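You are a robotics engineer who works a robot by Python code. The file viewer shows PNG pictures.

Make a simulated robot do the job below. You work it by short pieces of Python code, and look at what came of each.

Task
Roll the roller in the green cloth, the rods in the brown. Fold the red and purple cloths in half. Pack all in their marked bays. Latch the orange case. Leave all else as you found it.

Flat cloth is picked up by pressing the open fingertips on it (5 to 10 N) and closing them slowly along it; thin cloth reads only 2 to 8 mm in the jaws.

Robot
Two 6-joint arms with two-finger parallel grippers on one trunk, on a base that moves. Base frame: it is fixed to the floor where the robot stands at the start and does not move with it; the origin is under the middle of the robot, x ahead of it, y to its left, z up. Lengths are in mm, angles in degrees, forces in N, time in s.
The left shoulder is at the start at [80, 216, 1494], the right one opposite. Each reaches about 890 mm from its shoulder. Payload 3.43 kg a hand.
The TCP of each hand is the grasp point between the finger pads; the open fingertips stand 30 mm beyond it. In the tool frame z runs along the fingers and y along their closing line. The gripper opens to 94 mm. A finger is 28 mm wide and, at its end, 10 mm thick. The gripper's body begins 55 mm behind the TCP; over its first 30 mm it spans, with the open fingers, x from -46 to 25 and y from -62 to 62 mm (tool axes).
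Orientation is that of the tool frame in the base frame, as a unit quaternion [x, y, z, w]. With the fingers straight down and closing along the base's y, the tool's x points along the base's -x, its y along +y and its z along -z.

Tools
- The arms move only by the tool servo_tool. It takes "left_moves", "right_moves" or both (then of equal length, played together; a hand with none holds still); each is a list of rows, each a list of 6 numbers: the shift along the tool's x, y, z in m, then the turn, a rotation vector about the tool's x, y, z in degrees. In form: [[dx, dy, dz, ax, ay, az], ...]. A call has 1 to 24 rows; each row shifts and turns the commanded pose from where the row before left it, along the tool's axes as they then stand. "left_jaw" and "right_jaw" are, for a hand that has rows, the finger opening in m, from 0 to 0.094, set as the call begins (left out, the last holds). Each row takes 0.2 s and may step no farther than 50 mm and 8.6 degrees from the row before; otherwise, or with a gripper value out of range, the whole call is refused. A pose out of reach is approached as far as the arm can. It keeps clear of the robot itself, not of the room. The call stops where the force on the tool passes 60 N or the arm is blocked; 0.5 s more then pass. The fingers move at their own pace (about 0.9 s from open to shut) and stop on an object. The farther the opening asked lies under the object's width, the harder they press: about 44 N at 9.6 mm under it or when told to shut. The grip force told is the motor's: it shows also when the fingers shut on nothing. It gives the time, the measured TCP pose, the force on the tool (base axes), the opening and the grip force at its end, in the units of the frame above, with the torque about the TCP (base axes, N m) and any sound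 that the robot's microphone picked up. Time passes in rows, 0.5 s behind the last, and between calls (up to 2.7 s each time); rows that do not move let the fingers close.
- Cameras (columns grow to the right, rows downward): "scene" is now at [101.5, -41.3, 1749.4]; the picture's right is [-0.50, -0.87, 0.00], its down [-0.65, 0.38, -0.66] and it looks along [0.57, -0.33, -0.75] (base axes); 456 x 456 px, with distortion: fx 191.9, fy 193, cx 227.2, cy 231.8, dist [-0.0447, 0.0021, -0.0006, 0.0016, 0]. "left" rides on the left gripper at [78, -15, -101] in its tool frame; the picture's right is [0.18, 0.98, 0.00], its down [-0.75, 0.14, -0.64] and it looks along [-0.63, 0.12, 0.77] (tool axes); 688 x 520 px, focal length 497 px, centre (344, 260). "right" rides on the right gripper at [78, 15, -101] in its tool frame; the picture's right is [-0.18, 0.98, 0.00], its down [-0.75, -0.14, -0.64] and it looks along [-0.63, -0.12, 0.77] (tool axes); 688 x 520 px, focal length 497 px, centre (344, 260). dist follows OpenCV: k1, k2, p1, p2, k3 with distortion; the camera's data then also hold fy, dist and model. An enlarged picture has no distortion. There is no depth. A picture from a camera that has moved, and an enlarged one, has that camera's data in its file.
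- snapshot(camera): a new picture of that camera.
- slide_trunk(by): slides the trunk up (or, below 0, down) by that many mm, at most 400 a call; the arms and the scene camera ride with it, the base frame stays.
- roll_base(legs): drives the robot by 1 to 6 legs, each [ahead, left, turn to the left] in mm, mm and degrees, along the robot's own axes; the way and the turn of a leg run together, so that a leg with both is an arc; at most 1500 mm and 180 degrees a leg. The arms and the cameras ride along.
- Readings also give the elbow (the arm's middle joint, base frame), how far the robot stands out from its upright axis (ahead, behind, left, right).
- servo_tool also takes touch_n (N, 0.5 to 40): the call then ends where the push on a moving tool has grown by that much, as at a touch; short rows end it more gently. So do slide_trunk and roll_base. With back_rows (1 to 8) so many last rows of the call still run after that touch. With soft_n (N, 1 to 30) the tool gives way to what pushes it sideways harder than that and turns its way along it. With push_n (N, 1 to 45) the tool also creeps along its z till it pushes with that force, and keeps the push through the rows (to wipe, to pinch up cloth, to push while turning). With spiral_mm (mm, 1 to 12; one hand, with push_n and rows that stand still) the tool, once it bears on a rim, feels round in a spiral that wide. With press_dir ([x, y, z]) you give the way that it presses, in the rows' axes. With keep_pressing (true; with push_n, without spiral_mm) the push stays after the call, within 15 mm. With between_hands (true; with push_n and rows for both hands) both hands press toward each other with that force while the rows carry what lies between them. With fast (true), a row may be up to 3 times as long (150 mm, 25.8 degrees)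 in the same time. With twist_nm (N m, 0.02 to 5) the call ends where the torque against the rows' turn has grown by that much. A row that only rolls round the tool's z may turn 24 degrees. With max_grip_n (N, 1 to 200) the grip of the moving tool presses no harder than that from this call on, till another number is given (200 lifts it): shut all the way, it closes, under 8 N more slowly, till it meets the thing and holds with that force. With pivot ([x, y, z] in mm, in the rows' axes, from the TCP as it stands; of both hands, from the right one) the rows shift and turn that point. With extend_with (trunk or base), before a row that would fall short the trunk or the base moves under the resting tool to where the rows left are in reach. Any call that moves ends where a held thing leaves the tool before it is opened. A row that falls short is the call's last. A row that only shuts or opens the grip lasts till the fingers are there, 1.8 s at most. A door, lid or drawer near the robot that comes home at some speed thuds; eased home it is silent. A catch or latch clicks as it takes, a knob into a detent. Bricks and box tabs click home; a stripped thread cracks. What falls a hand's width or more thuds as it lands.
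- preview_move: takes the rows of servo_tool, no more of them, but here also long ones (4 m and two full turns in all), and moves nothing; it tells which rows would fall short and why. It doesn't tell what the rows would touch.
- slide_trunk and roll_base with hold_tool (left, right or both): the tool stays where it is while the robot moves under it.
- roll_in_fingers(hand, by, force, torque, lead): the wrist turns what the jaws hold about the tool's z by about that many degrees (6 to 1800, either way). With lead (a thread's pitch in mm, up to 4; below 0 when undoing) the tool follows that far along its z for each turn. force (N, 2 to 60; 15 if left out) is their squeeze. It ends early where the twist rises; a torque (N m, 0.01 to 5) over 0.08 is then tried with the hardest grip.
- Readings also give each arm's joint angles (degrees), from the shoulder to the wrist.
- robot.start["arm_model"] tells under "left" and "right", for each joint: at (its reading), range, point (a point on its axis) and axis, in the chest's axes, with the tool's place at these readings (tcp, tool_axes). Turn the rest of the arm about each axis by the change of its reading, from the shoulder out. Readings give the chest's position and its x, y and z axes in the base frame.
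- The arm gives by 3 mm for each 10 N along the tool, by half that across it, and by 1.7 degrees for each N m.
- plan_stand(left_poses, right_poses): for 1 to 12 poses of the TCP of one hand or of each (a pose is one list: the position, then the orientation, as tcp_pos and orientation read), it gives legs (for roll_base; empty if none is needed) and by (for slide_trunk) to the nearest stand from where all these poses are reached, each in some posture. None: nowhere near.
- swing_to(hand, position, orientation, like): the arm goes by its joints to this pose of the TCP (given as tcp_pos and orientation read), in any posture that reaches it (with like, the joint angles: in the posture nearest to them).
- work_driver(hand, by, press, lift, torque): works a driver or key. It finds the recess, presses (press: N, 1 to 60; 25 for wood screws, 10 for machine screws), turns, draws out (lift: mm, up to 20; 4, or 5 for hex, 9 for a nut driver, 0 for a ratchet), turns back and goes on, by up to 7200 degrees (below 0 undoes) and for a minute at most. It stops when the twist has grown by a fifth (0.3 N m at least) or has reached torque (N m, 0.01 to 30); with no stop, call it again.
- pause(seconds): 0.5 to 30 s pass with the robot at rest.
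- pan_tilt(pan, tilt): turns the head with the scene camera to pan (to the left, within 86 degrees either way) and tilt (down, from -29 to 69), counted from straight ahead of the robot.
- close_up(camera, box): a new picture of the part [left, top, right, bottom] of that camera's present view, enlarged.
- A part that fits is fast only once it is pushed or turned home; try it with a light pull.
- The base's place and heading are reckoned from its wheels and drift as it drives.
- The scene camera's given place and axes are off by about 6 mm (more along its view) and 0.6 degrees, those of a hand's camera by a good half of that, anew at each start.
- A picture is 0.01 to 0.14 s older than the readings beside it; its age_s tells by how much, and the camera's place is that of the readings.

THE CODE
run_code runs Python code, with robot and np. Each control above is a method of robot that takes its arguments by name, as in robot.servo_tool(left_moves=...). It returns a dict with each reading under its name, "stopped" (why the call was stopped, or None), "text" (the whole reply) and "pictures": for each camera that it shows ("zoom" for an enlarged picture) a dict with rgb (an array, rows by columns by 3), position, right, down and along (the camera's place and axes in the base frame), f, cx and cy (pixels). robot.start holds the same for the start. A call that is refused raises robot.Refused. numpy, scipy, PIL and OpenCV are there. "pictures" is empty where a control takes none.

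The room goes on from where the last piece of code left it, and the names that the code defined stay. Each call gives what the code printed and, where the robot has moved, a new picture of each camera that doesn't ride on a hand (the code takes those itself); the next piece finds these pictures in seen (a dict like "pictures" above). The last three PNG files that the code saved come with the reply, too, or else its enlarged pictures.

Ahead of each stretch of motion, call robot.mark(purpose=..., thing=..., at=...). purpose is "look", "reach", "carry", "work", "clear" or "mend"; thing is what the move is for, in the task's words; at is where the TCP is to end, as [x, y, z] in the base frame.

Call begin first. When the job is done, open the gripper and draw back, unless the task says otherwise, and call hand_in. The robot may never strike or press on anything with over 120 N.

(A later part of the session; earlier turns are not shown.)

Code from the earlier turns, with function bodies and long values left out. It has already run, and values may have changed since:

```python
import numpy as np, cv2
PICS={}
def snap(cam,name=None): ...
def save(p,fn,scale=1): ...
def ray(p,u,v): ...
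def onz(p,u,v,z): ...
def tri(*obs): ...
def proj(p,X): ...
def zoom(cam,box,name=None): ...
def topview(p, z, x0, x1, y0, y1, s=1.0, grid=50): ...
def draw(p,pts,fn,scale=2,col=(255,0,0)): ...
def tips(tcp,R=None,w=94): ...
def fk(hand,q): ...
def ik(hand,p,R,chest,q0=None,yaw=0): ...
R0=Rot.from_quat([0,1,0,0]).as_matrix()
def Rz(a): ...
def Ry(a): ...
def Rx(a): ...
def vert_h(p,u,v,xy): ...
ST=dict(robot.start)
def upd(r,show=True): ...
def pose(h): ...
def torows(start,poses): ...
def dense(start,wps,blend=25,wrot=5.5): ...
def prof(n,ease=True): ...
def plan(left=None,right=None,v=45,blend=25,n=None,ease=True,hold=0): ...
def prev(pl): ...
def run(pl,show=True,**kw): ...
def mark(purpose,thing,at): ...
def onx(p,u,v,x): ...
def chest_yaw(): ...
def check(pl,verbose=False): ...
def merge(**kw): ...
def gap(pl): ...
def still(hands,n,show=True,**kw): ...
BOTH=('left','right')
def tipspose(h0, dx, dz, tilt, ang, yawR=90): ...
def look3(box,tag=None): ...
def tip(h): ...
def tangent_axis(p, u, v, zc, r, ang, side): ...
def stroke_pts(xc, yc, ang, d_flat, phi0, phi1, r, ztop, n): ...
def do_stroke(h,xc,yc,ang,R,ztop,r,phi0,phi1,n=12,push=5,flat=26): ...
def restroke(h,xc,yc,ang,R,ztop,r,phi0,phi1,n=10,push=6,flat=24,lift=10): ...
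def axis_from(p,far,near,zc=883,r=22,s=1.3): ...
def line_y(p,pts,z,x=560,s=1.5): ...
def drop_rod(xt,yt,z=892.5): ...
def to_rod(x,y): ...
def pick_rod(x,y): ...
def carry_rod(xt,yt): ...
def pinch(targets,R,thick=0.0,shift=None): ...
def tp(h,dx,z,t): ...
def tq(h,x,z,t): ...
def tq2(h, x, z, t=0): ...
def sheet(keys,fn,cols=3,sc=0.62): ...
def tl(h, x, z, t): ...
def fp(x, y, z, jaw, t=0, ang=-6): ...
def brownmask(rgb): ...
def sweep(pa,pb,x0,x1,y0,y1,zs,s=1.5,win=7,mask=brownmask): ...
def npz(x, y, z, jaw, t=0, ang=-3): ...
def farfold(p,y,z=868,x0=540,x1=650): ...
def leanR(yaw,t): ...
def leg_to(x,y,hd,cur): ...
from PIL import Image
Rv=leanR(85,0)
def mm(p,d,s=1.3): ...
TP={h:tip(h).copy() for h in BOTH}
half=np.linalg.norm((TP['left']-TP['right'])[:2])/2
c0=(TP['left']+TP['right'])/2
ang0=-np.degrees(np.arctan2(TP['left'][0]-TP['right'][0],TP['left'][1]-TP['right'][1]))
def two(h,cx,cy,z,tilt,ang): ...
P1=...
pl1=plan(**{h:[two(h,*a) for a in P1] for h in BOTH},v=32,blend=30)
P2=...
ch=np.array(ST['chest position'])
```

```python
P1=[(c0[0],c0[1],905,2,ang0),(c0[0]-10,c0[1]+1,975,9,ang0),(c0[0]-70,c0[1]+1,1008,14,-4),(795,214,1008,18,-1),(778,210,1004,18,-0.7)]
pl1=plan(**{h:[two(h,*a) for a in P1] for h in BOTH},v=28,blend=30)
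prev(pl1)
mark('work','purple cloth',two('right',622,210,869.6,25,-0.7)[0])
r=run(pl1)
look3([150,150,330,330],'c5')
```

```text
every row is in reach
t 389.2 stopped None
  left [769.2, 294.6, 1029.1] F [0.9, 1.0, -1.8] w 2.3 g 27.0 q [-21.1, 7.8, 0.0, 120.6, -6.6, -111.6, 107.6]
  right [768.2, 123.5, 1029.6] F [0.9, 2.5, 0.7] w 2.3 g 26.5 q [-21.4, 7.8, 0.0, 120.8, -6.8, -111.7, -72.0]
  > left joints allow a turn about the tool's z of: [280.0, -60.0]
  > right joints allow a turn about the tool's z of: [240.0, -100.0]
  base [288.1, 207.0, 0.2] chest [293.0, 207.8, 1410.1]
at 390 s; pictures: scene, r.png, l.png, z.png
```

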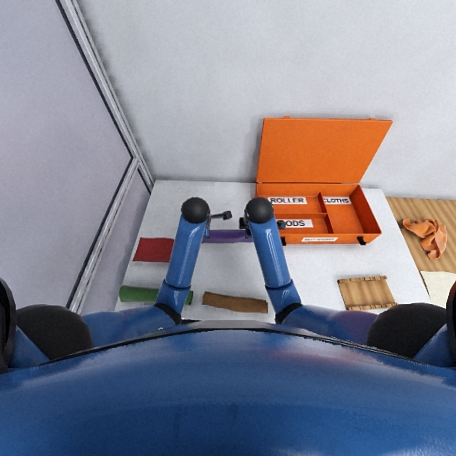

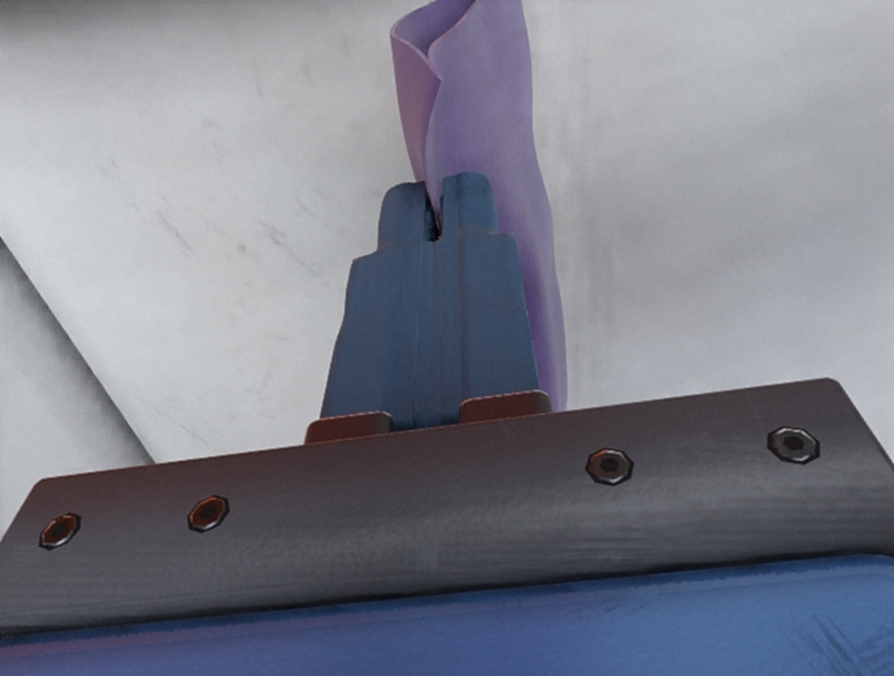

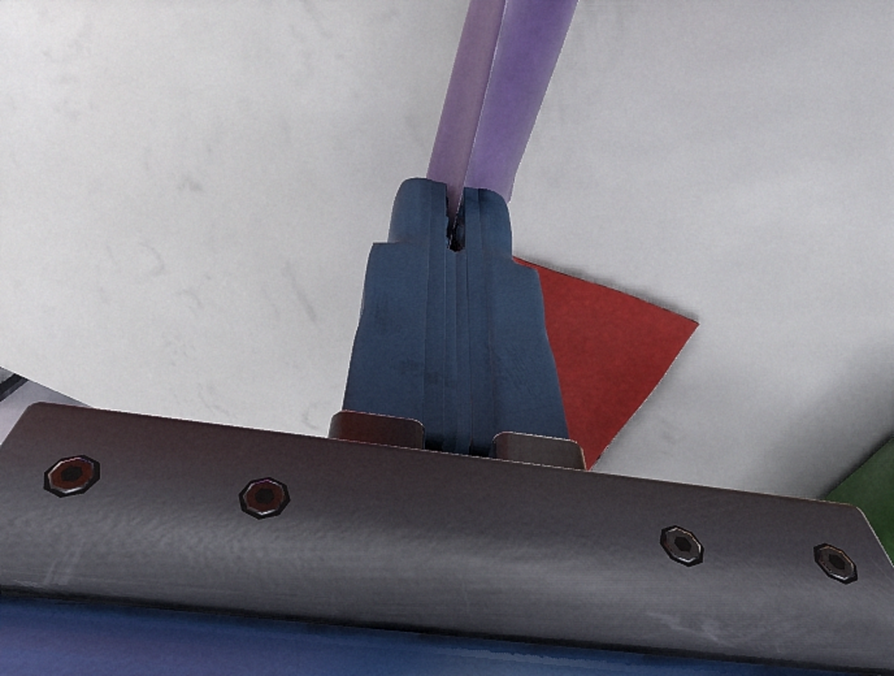

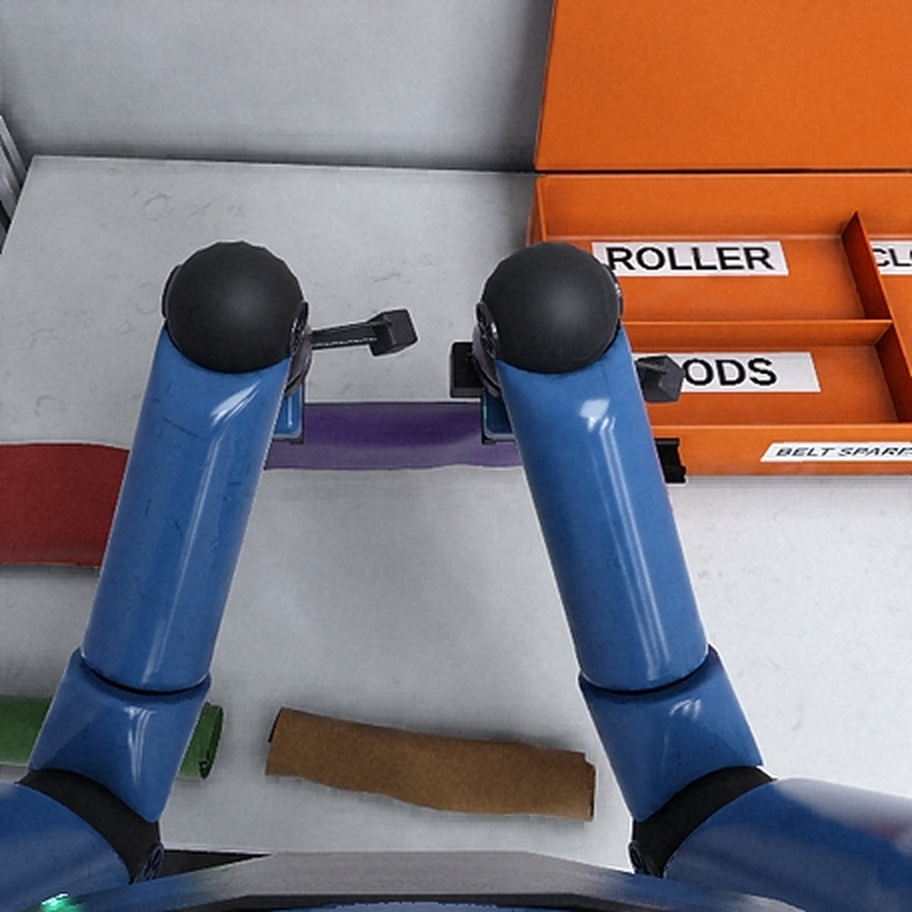

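```python
half=85.3
P2=[(778+dx,209,861.6+dz,t,-0.5) for dx,dz,t in [(-12,122,18),(-30,108,18),(-62,84,19),(-102,46,22),(-138,16,24),(-156,8,25)]]
pl=plan(**{h:[two(h,*a) for a in P2] for h in BOTH},v=20,blend=15)
print(gap(pl)); prev(pl)
r=run(pl)
print([tip(h) for h in BOTH])
look3([150,170,330,350],'c6')
```

```text
90
every row is in reach
t 393.0 stopped None
  left [610.8, 294.2, 896.1] F [2.6, 1.2, 0.5] w 2.3 g 26.4 q [-40.7, -25.1, 0.0, 124.5, -16.3, -80.2, 131.1]
  right [608.1, 123.3, 898.1] F [0.8, 0.2, 2.8] w 2.3 g 27.6 q [-41.1, -25.2, 0.0, 125.1, -16.1, -81.0, -49.2]
  > left joints allow a turn about the tool's z of: [300.0, -40.0]
  > right joints allow a turn about the tool's z of: [220.0, -120.0]
  base [288.1, 207.0, 0.2] chest [292.7, 207.8, 1410.1]
[array([623.5, 294.2, 868.9]), array([620.7, 123.4, 870.9])]
at 393 s; pictures: scene, r.png, l.png, z.png
```

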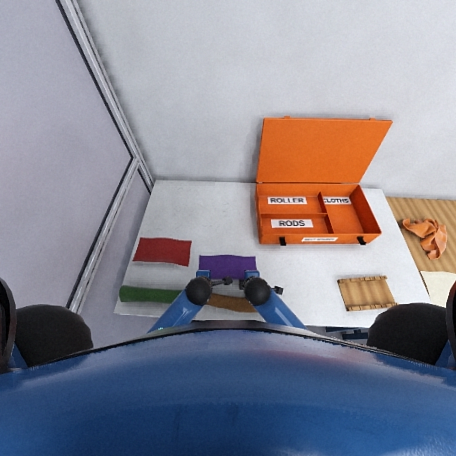

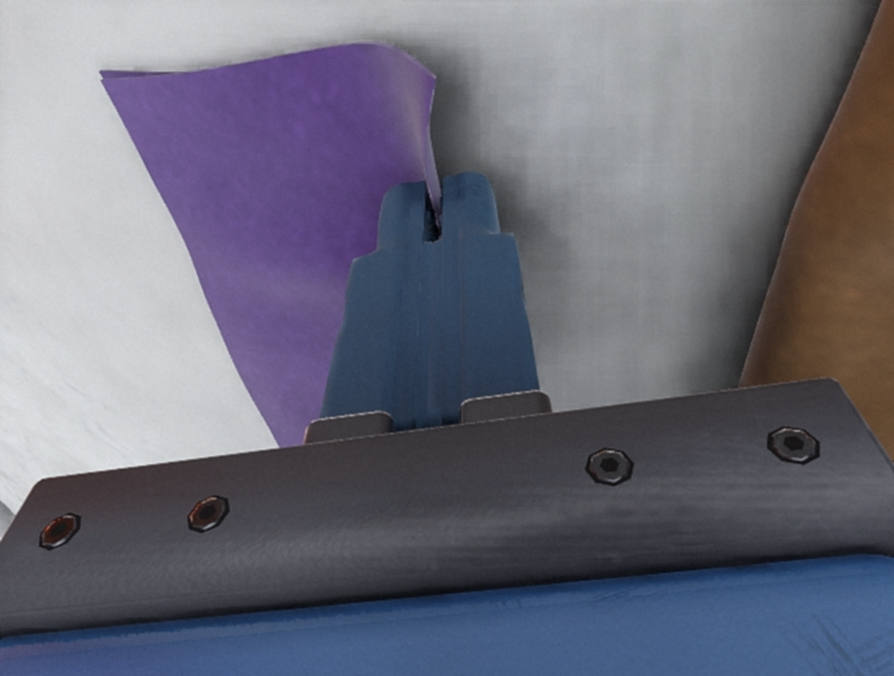

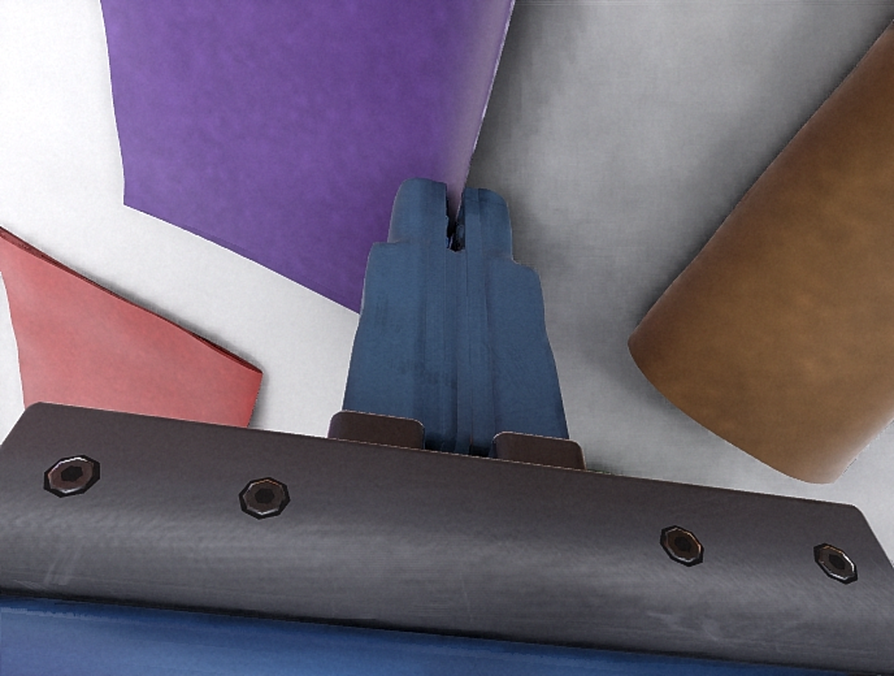

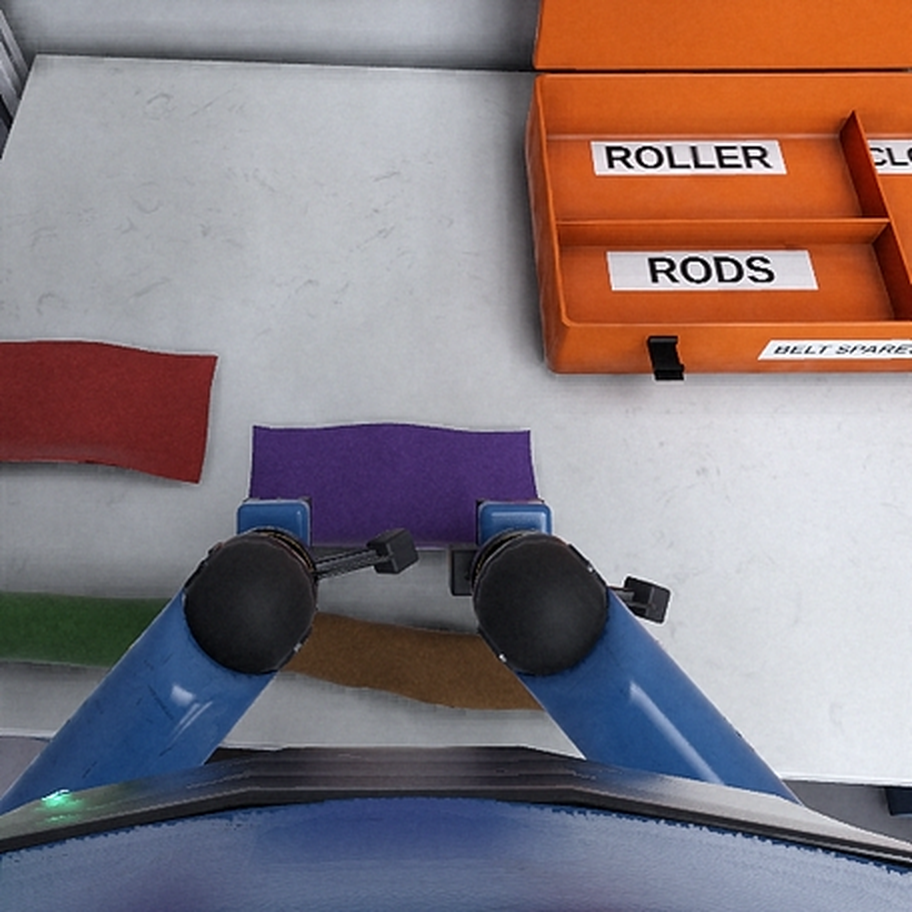

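```python
z=zoom('scene',[110,220,210,320],'gr1')
Image.fromarray(topview(z,886,480,680,300,680,2.5)).save('t.png')
Image.fromarray(topview(z,862,640,860,330,680,2.5)).save('t2.png')
def tk(h,p,R,ch,yaw=0,q=None):
    q,e,pts=ik(h,p,R,np.array(ch,float),q if q is not None else ST[h+'_joint angles'],yaw); return q.round().astype(int).tolist(),round(e,1),pts[3].round().tolist()
for cz in (1410,1450,1490):
    print('chest',cz)
    ch=(293,208,cz)
    print(' green pick',tk('left',(560,488,901),Rz(86)@R0,ch), 'lift',tk('left',(600,488,1030),leanR(86,20),ch))
    print(' red pick',tk('right',(742,395,893),Rz(176)@R0,ch),'lift',tk('right',(720,400,1150),Ry(-25)@Rz(176)@R0,ch))
    ch=(293,-140,cz)
    print(' green place',tk('left',(985,-102,904),leanR(90,15),ch),tk('left',(975,-102,1030),leanR(90,15),ch))
    print(' brown pick',tk('left',(526,180,891),Rz(80)@R0,ch),'place',tk('left',(865,-102,895),leanR(90,0),ch))
    print(' purple pick',tk('right',(675,105,893),Rz(180)@R0,ch))
    print(' cloth over',tk('right',(850,-358,1230),leanR(90,35),ch),tk('right',(1020,-358,1130),leanR(90,20),ch),tk('right',(830,-358,910),leanR(90,0),ch))
```

```text
chest 1410
 green pick ([19, -25, 0, 129, 0, -104, 67], 0.0, [260.0, 385.0, 1066.0]) lift ([24, -21, 0, 147, 10, -110, 66], 11.8, [287.0, 385.0, 1058.0])
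 red pick ([-47, 33, 0, 59, 0, -92, -129], 0.0, [527.0, 160.0, 1126.0]) lift ([-58, 33, 0, 102, -25, -115, -133], 16.2, [494.0, 184.0, 1125.0])
 green place ([-18, 43, 0, 41, -5, -70, 109], 0.0, [634.0, -7.0, 1171.0]) ([-18, 41, 0, 68, -5, -95, 107], 0.0, [625.0, -6.0, 1160.0])
 brown pick ([34, -27, 0, 128, 0, -101, 46], 0.0, [262.0, 1.0, 1071.0]) place ([-20, 28, 0, 67, 0, -95, 110], 0.0, [564.0, 7.0, 1108.0])
 purple pick ([-57, 34, 0, 57, 0, -91, -123], 0.0, [500.0, -161.0, 1130.0])
 cloth over ([0, 25, 0, 131, 0, -115, -90], 25.2, [560.0, -357.0, 1098.0]) ([0, 46, 0, 75, 0, -102, -90], 0.0, [660.0, -357.0, 1187.0]) ([0, 17, 0, 87, 0, -104, -90], 0.0, [513.0, -356.0, 1074.0])
chest 1450
 green pick ([19, -25, 0, 122, 0, -96, 67], 0.0, [258.0, 384.0, 1107.0]) lift ([24, -26, 0, 144, 9, -100, 65], 0.0, [256.0, 373.0, 1109.0])
 red pick ([-47, 34, 0, 49, 0, -83, -129], 0.0, [532.0, 166.0, 1172.0]) lift ([-57, 31, 0, 99, -23, -114, -131], 0.0, [490.0, 176.0, 1158.0])
 green place ([-18, 50, 0, 21, -5, -56, 110], 0.0, [659.0, -15.0, 1244.0]) ([-18, 40, 0, 63, -5, -88, 107], 0.0, [619.0, -4.0, 1194.0])
 brown pick ([34, -27, 0, 121, 0, -94, 46], 0.0, [262.0, 1.0, 1111.0]) place ([-20, 29, 0, 59, 0, -87, 110], 0.0, [568.0, 5.0, 1151.0])
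 purple pick ([-57, 36, 0, 47, 0, -82, -123], 0.0, [505.0, -154.0, 1177.0])
 cloth over ([0, 23, 0, 129, 0, -115, -90], 6.6, [546.0, -357.0, 1130.0]) ([0, 44, 0, 73, 0, -97, -90], 0.0, [649.0, -357.0, 1213.0]) ([0, 16, 0, 81, 0, -97, -90], 0.0, [510.0, -356.0, 1113.0])
chest 1490
 green pick ([19, -25, 0, 114, 0, -89, 67], 0.0, [260.0, 385.0, 1146.0]) lift ([24, -29, 0, 138, 9, -91, 64], 0.0, [244.0, 367.0, 1154.0])
 red pick ([-47, 39, 0, 34, 0, -72, -129], 0.0, [545.0, 181.0, 1230.0]) lift ([-57, 28, 0, 97, -22, -109, -129], 0.0, [481.0, 162.0, 1186.0])
 green place ([-18, 50, 0, 12, -6, -46, 111], 16.2, [661.0, -15.0, 1286.0]) ([-18, 39, 0, 57, -5, -82, 108], 0.0, [618.0, -4.0, 1233.0])
 brown pick ([34, -27, 0, 114, 0, -87, 46], 0.0, [265.0, 3.0, 1150.0]) place ([-20, 31, 0, 47, 0, -79, 110], 0.0, [579.0, 1.0, 1199.0])
 purple pick ([-57, 41, 0, 30, 0, -70, -123], 0.0, [518.0, -135.0, 1239.0])
 cloth over ([0, 18, 0, 127, 0, -110, -90], 0.0, [522.0, -356.0, 1158.0]) ([0, 41, 0, 70, 0, -91, -90], 0.0, [640.0, -357.0, 1243.0]) ([0, 17, 0, 73, 0, -90, -90], 0.0, [513.0, -356.0, 1154.0])
at 393 s; pictures: t.png, t2.png
```

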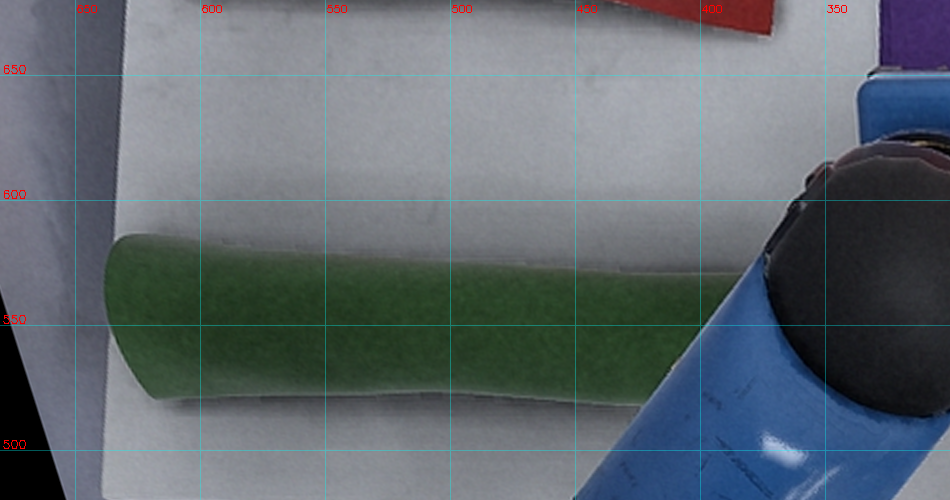

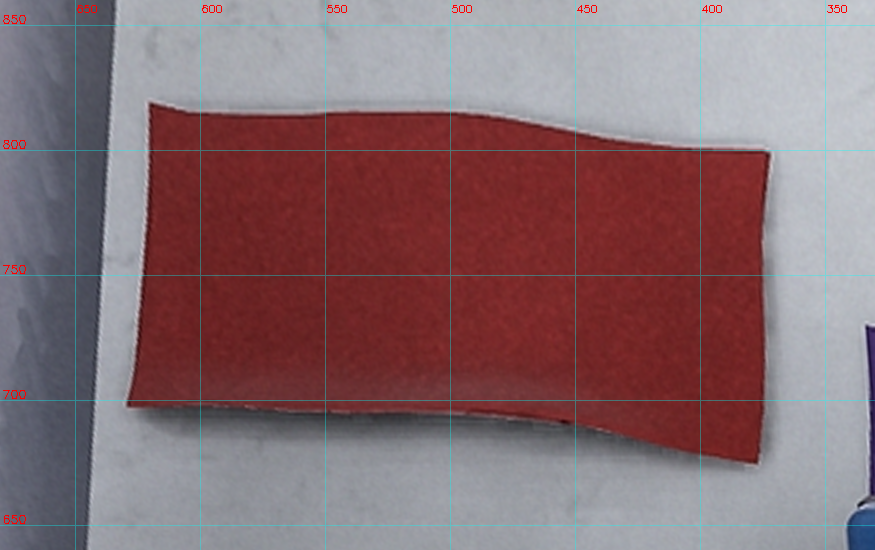

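```python
P3=[(778+dx,209,861.6+dz,t,-0.5) for dx,dz,t in [(-166,12,25),(-178,42,22)]]
pl=plan(**{h:[two(h,*a) for a in P3] for h in BOTH},v=25,blend=12)
pl={h:[pose(h)]*2+pl[h] for h in BOTH}
mark('clear','purple cloth',pl['right'][-1][0]+np.array([0,0,40]))
r=run(pl,left_jaw=0.020,right_jaw=0.020)
r=upd(robot.slide_trunk(by=40))
look3([130,200,310,380],'c7')
```

```text
t 394.7 stopped None
  left [588.9, 294.8, 931.7] F [0.4, 1.3, -1.4] w 20.3 g 0.1 q [-42.7, -26.0, 0.0, 132.4, -14.5, -89.7, 130.5]
  right [587.0, 123.1, 931.5] F [-0.3, 2.6, 0.5] w 20.3 g 0.1 q [-43.8, -26.3, 0.0, 132.4, -15.2, -89.4, -48.6]
  > left joints allow a turn about the tool's z of: [300.0, -40.0]
  > right joints allow a turn about the tool's z of: [220.0, -120.0]
  base [288.1, 207.0, 0.2] chest [293.1, 207.8, 1410.0]
t 395.8 stopped None
  left [589.2, 294.7, 971.0] F [-0.1, 0.9, -1.4] w 20.3 g 0.1 q [-42.6, -25.9, 0.0, 132.3, -14.5, -89.7, 130.4]
  right [587.6, 123.5, 970.8] F [0.3, 0.3, 2.2] w 20.3 g 0.0 q [-43.7, -26.1, 0.0, 132.2, -15.2, -89.5, -48.6]
  base [288.1, 207.0, 0.2] chest [292.9, 207.8, 1449.5]
at 396 s; pictures: scene, r.png, l.png, z.png
```

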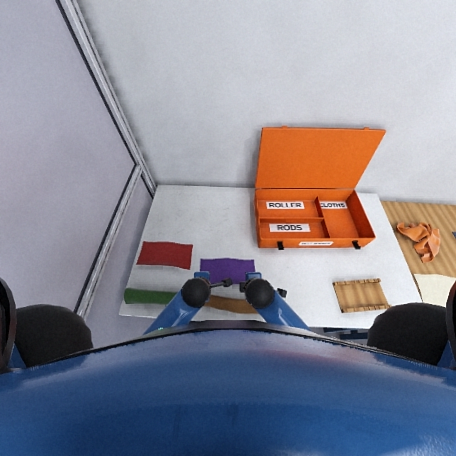

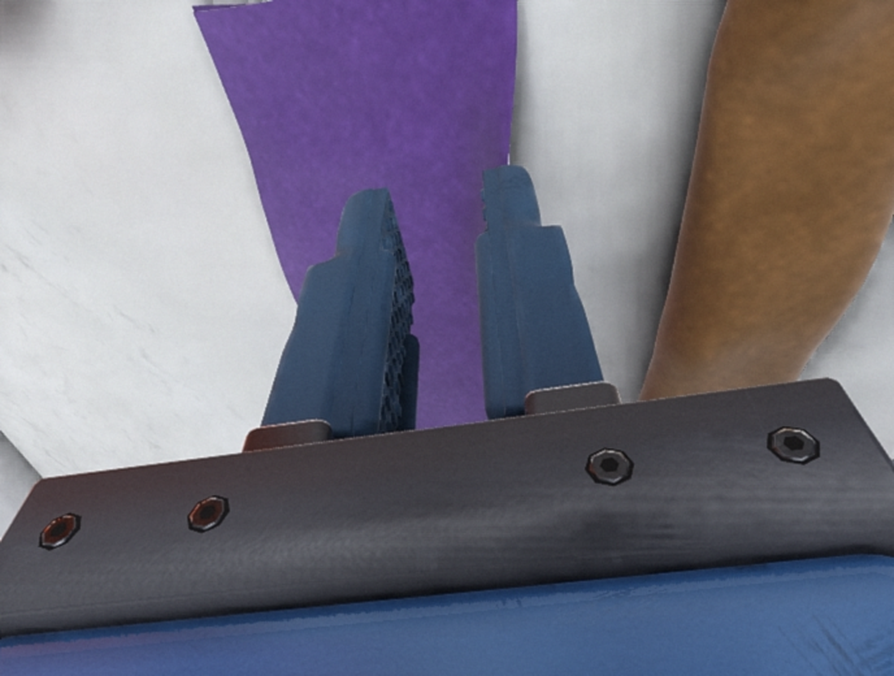

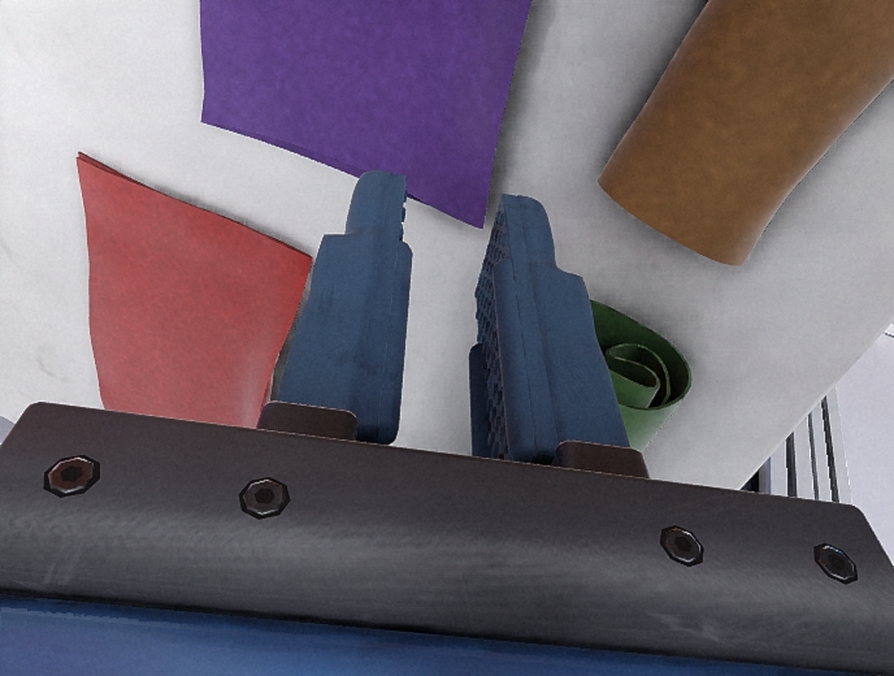

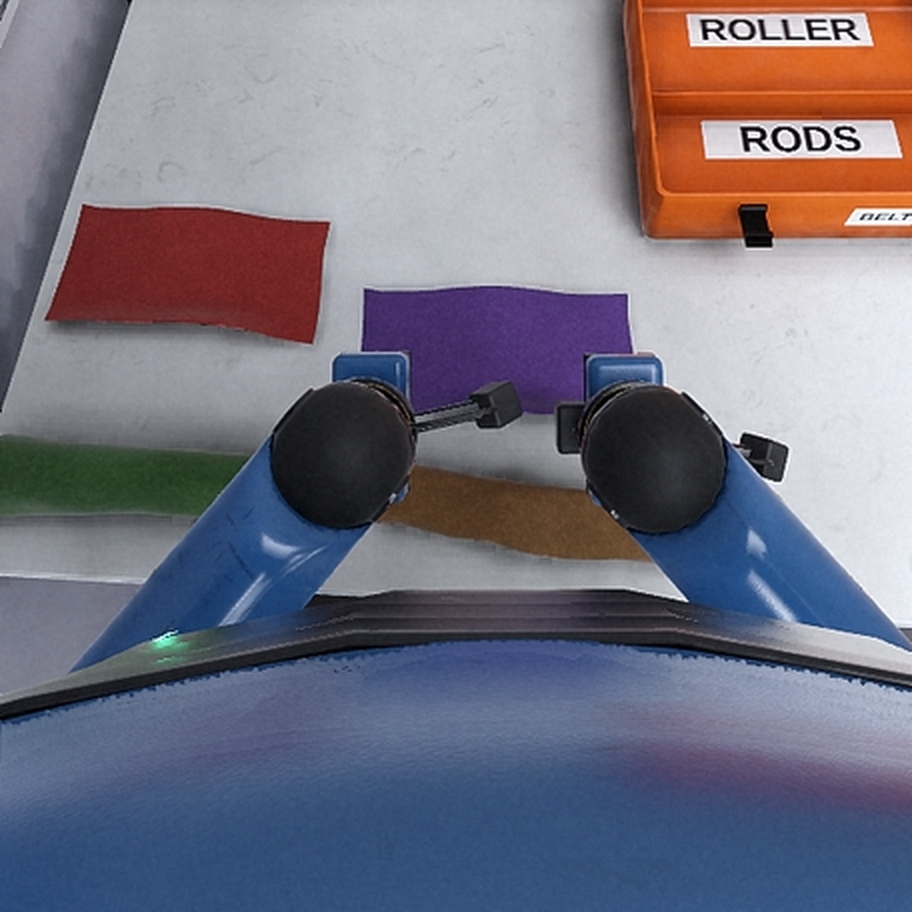

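```python
def endR(yaw,t): return Rz(yaw-180)@Rx(t)@Rz(180)@R0     # closing along y, camera away from robot; t>0 lowers the -y finger
pl=plan(left=[([572,390,992],leanR(88,10)),([553,488,975],leanR(87,2)),([553,488,958],leanR(87,0))],
        right=[([660,225,985],Rz(35)@leanR(90,12)),([735,375,950],endR(172,3)),([741,391,922],endR(178,3.5))],v=45,blend=30)
print(len(pl['left']),gap(pl)); check(pl); prev(pl)
```

```text
13 93
left rows 13 ik worst 0.0 elbow min z 1107 end q [  19.  -26.    0.  132.   -0. -107.   67.]
right rows 13 ik worst 0.0 elbow min z 1086 end q [ -46.   30.    0.   61.    2.  -89. -132.]
every row is in reach
at 396 s; pictures: scene
```

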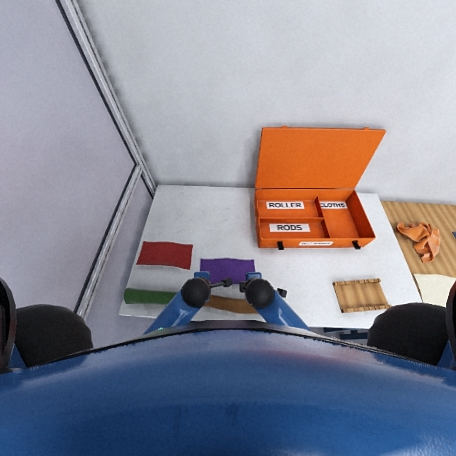

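```python
mark('reach','red cloth and green cloth with roller',[741,391,893])
r=run(pl,left_jaw=0.090,right_jaw=0.044)
look3([130,200,310,380],'c8')
```

```text
t 398.9 stopped None
  left [551.9, 487.4, 959.0] F [1.1, 0.0, 1.0] w 90.4 g 0.1 q [19.1, -25.9, 0.0, 132.8, -0.4, -106.7, 67.9]
  right [740.5, 390.5, 920.8] F [-0.4, 1.4, 1.3] w 44.3 g 0.1 q [-46.3, 30.3, 0.0, 61.0, 2.5, -89.0, -131.6]
  > left joints allow a turn about the tool's z of: [240.0, -100.0]
  > right joints allow a turn about the tool's z of: [300.0, -40.0]
  base [288.1, 207.0, 0.2] chest [293.0, 208.0, 1449.5]
at 399 s; pictures: scene, r.png, l.png, z.png
```

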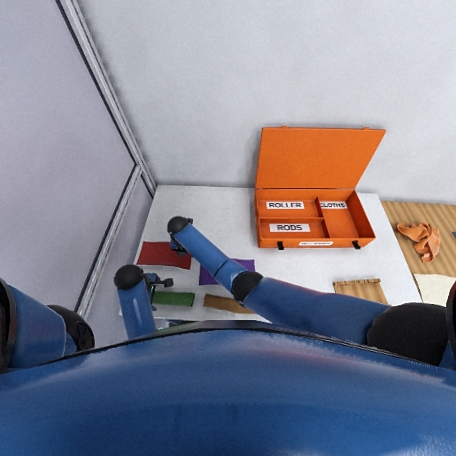

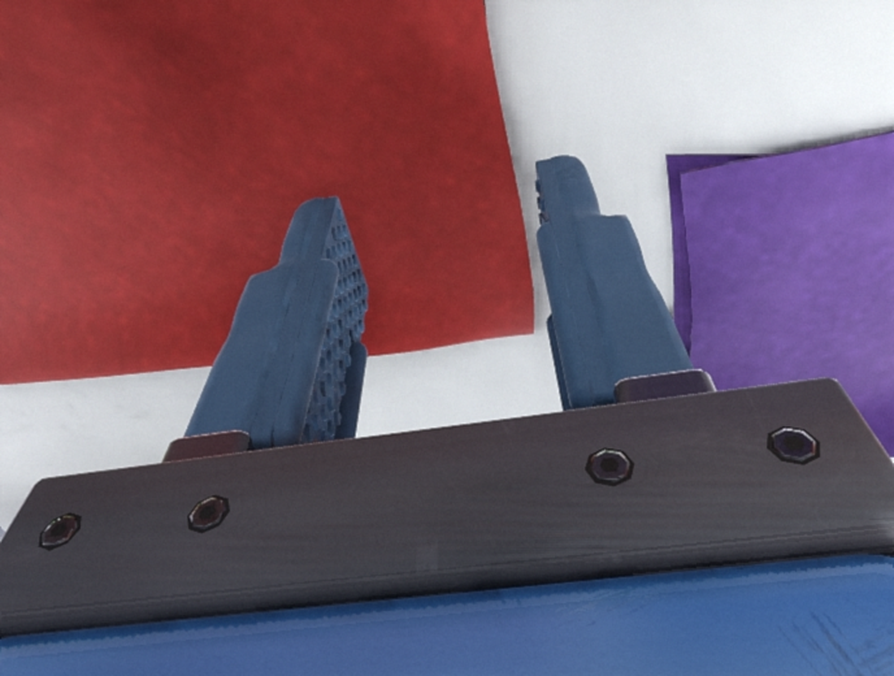

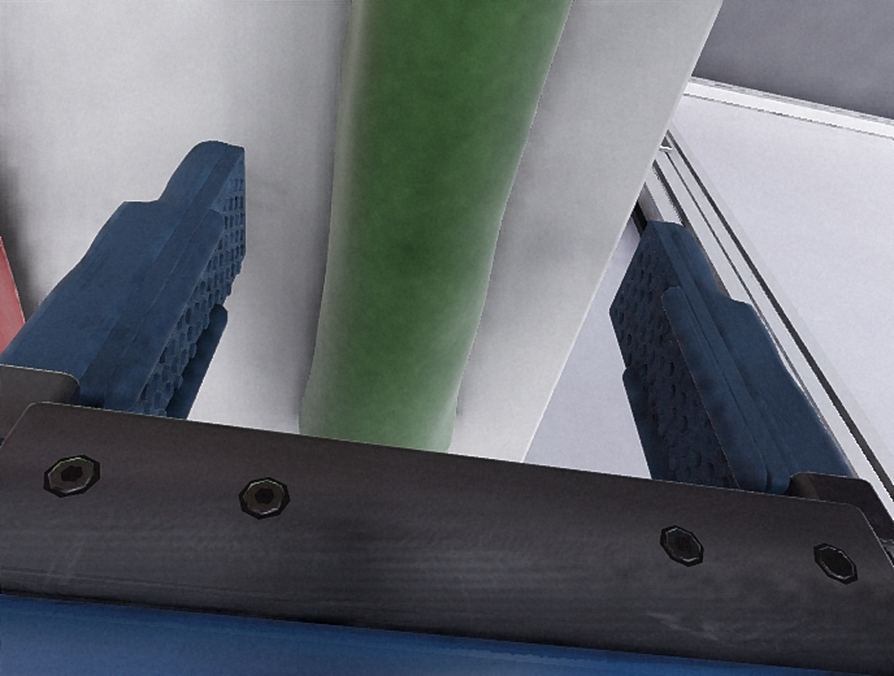

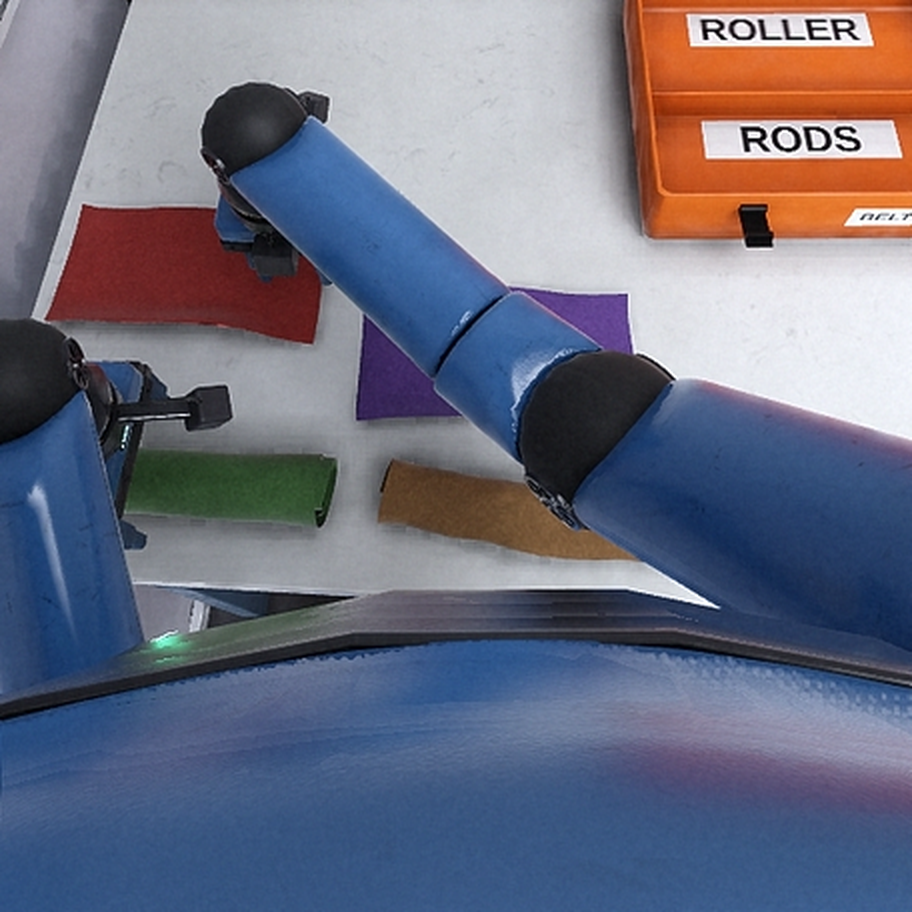

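```python
print(mm(PICS['rc8'],{'a':(487,0,863),'b':(505,120,863),'c':(522,220,863),'d':(534,334,863),'e':(0,383,863)}))
print(mm(PICS['lc8'],{'far1':(352,0,886),'near1':(573,0,886),'far2':(333,200,886),'near2':(503,215,886),'far3':(313,370,886),'near3':(463,380,886)}))
print(mm(PICS['lc7'],{'c1':(78,153,861),'c2':(312,257,863),'m':(200,208,863)}))
z=zoom('left',[30,90,260,260]); save(z,'z.png',1.5)
save(PICS['lc6'],'a.png',1.0)
im=Image.fromarray(PICS['lc6']['rgb'][150:340,0:240]).resize((1200,950),Image.LANCZOS); im.save('a.png')
im=Image.fromarray(PICS['lc7']['rgb'][90:280,30:270]).resize((1200,950),Image.LANCZOS); im.save('z.png')
```

```text
{'a': [781.9, 374.2, 863.0], 'b': [754.2, 374.7, 863.0], 'c': [725.3, 374.7, 863.0], 'd': [683.6, 377.1, 863.0], 'e': [693.6, 570.6, 863.0]}
{'far1': [580.2, 450.3, 886.0], 'near1': [526.9, 442.9, 886.0], 'far2': [583.6, 505.3, 886.0], 'near2': [532.5, 503.3, 886.0], 'far3': [589.3, 576.1, 886.0], 'near3': [534.0, 573.5, 886.0]}
{'c1': [804.3, 371.4, 861.0], 'c2': [679.5, 375.7, 863.0], 'm': [736.3, 373.4, 863.0]}
at 399 s; pictures: a.png, z.png
```

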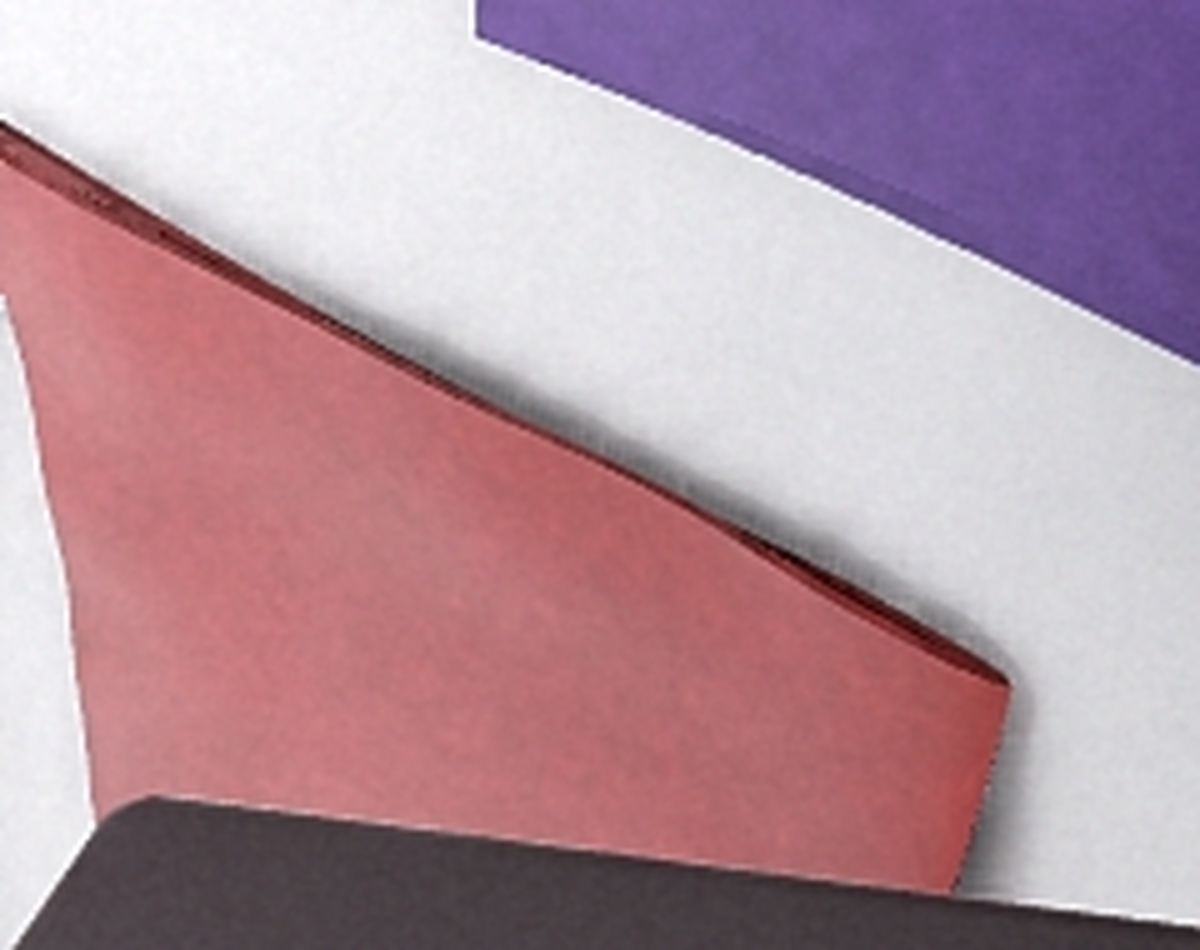

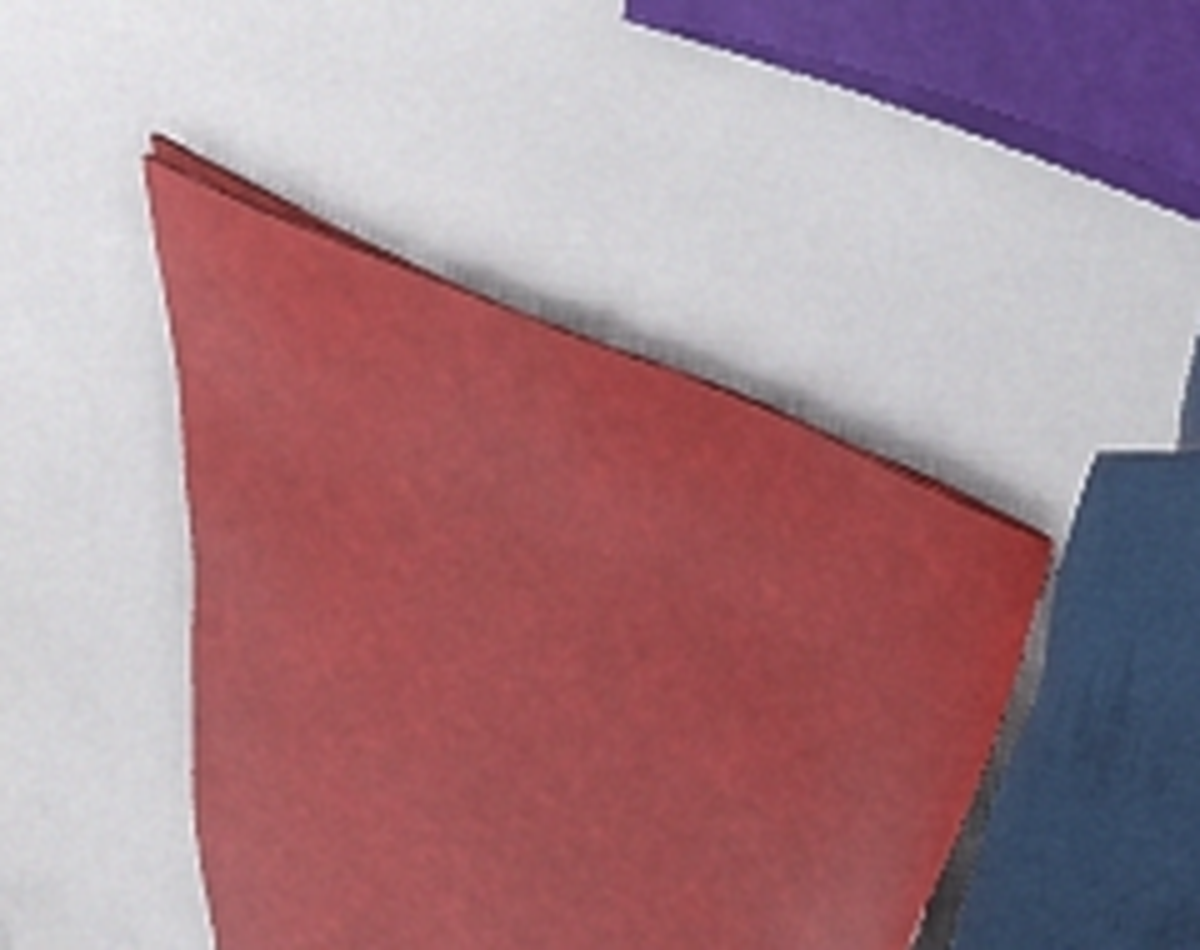

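```python
def endpose(x,ytip,z,yaw,t):
    R=endR(yaw,t); return (np.array([x,ytip,z])-30*R[:,2],R)
def endpinch(h='right',sh=21.5,yaw=178):
    r=still([h],3,push_n=7,show=False); print('pressed',r[h+'_tcp_pos'],r[h+'_force'])
    t0=tip(h); d=Rz(yaw-180)@np.array([0,1,0.])
    ps=[]
    for k,t in zip((0.25,0.5,0.75,1,1,1),(4,4.8,5.6,6,6,6)):
        q=t0+d*sh*k; ps.append(endpose(q[0],q[1],q[2],yaw,t))
    r=run({h:ps},show=False,push_n=7,max_grip_n=30,**{h+'_jaw':0.0})
    print('pinched',r[h+'_tcp_pos'],r[h+'_force'],r[h+'_grip_width'],r[h+'_grip_force'],r['stopped'])
pl=plan(left=[([556.7,488,930],leanR(86.4,0)),([556.7,488,901],leanR(86.4,0))],right=[endpose(741,391.7,861.5,178,3.5)],n=4)
r=run(pl)
endpinch()
look3([130,200,310,380],'c9')
```

```text
t 400.1 stopped None
  left [557.2, 488.1, 900.9] F [1.1, 0.3, 1.0] w 90.4 g 0.2 q [19.2, -25.7, 0.0, 122.2, 0.0, -96.5, 67.0]
  right [741.2, 389.8, 892.1] F [-1.4, 2.2, 2.6] w 44.3 g 0.2 q [-46.2, 31.2, 0.0, 54.3, 2.5, -83.1, -131.8]
  > left joints allow a turn about the tool's z of: [240.0, -100.0]
  > right joints allow a turn about the tool's z of: [300.0, -40.0]
  base [288.1, 207.0, 0.2] chest [292.7, 207.9, 1449.5]
pressed [741.2, 389.9, 891.9] [-2.1, 1.9, 7.2]
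pinched [742.4, 411.4, 892.3] [2.6, 0.6, 6.3] 2.4 44.0 None
at 403 s; pictures: scene, r.png, l.png, z.png
```

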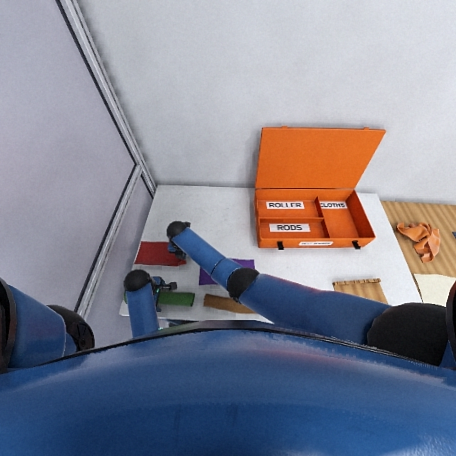

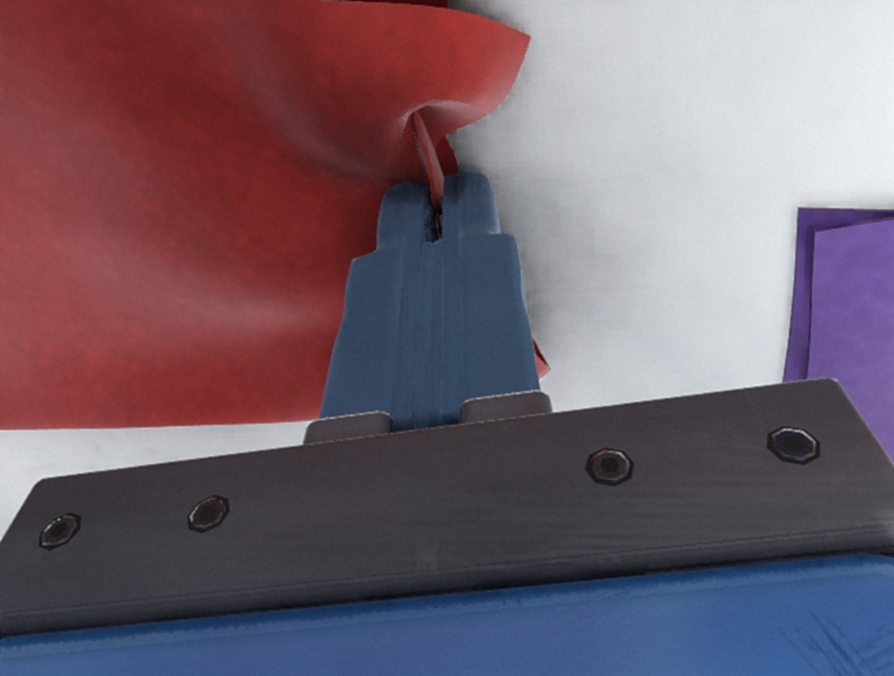

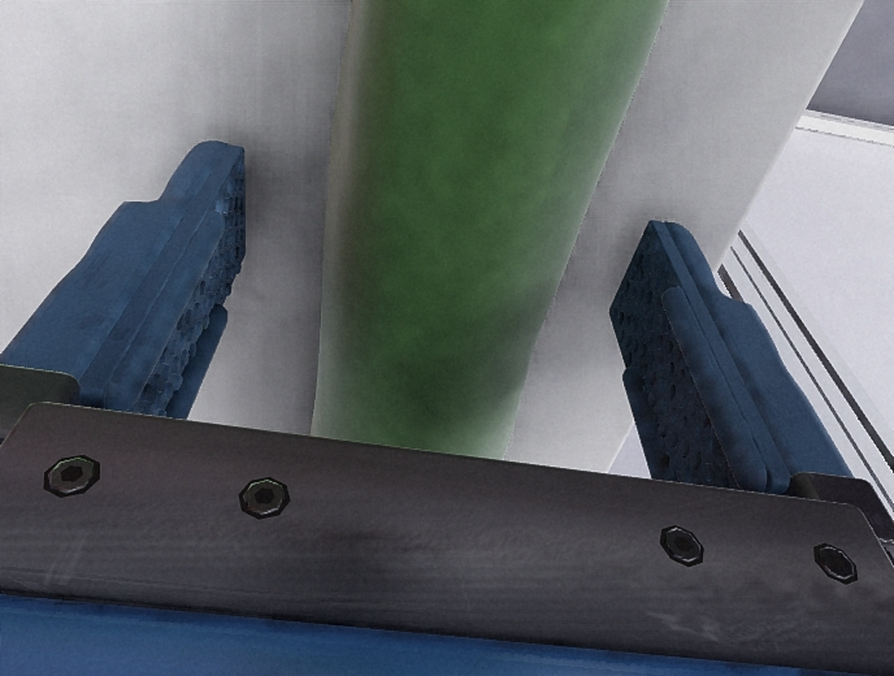

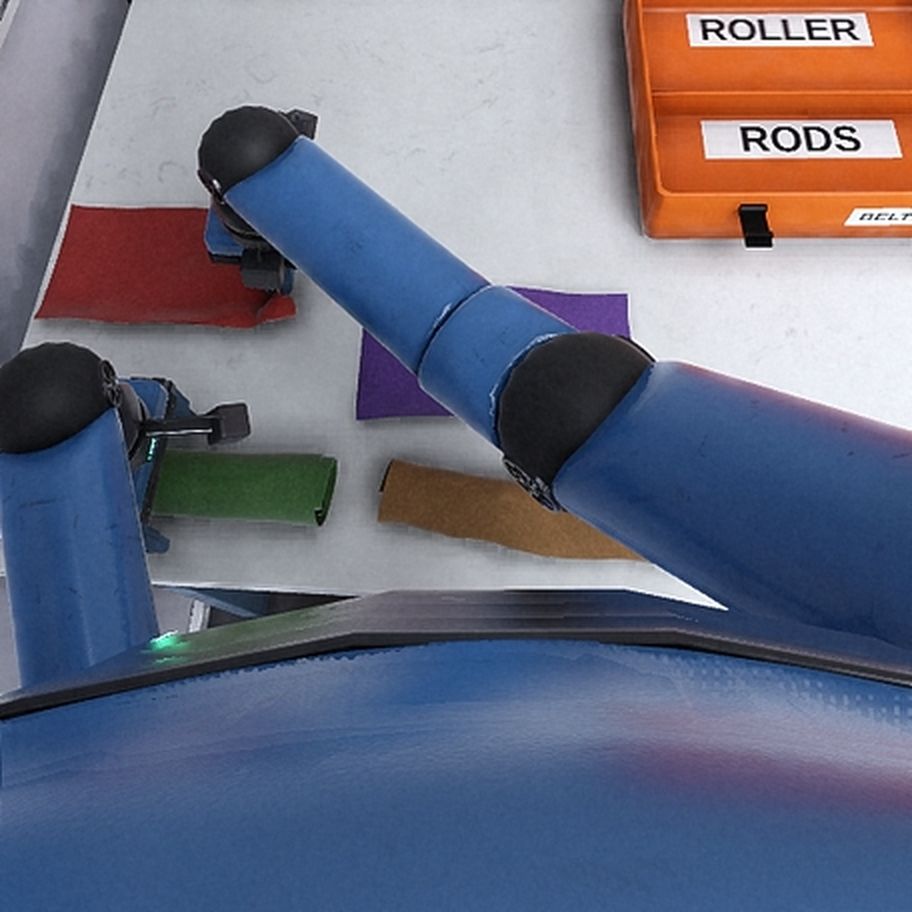

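```python
z=zoom('right',[250,0,450,200]); save(z,'r.png',1.7)
z=zoom('right',[360,210,480,330]); save(z,'l.png',1.3)
z=zoom('scene',[160,240,200,280]); save(z,'z.png',1.7)
```

```text
at 403 s; pictures: r.png, l.png, z.png
```

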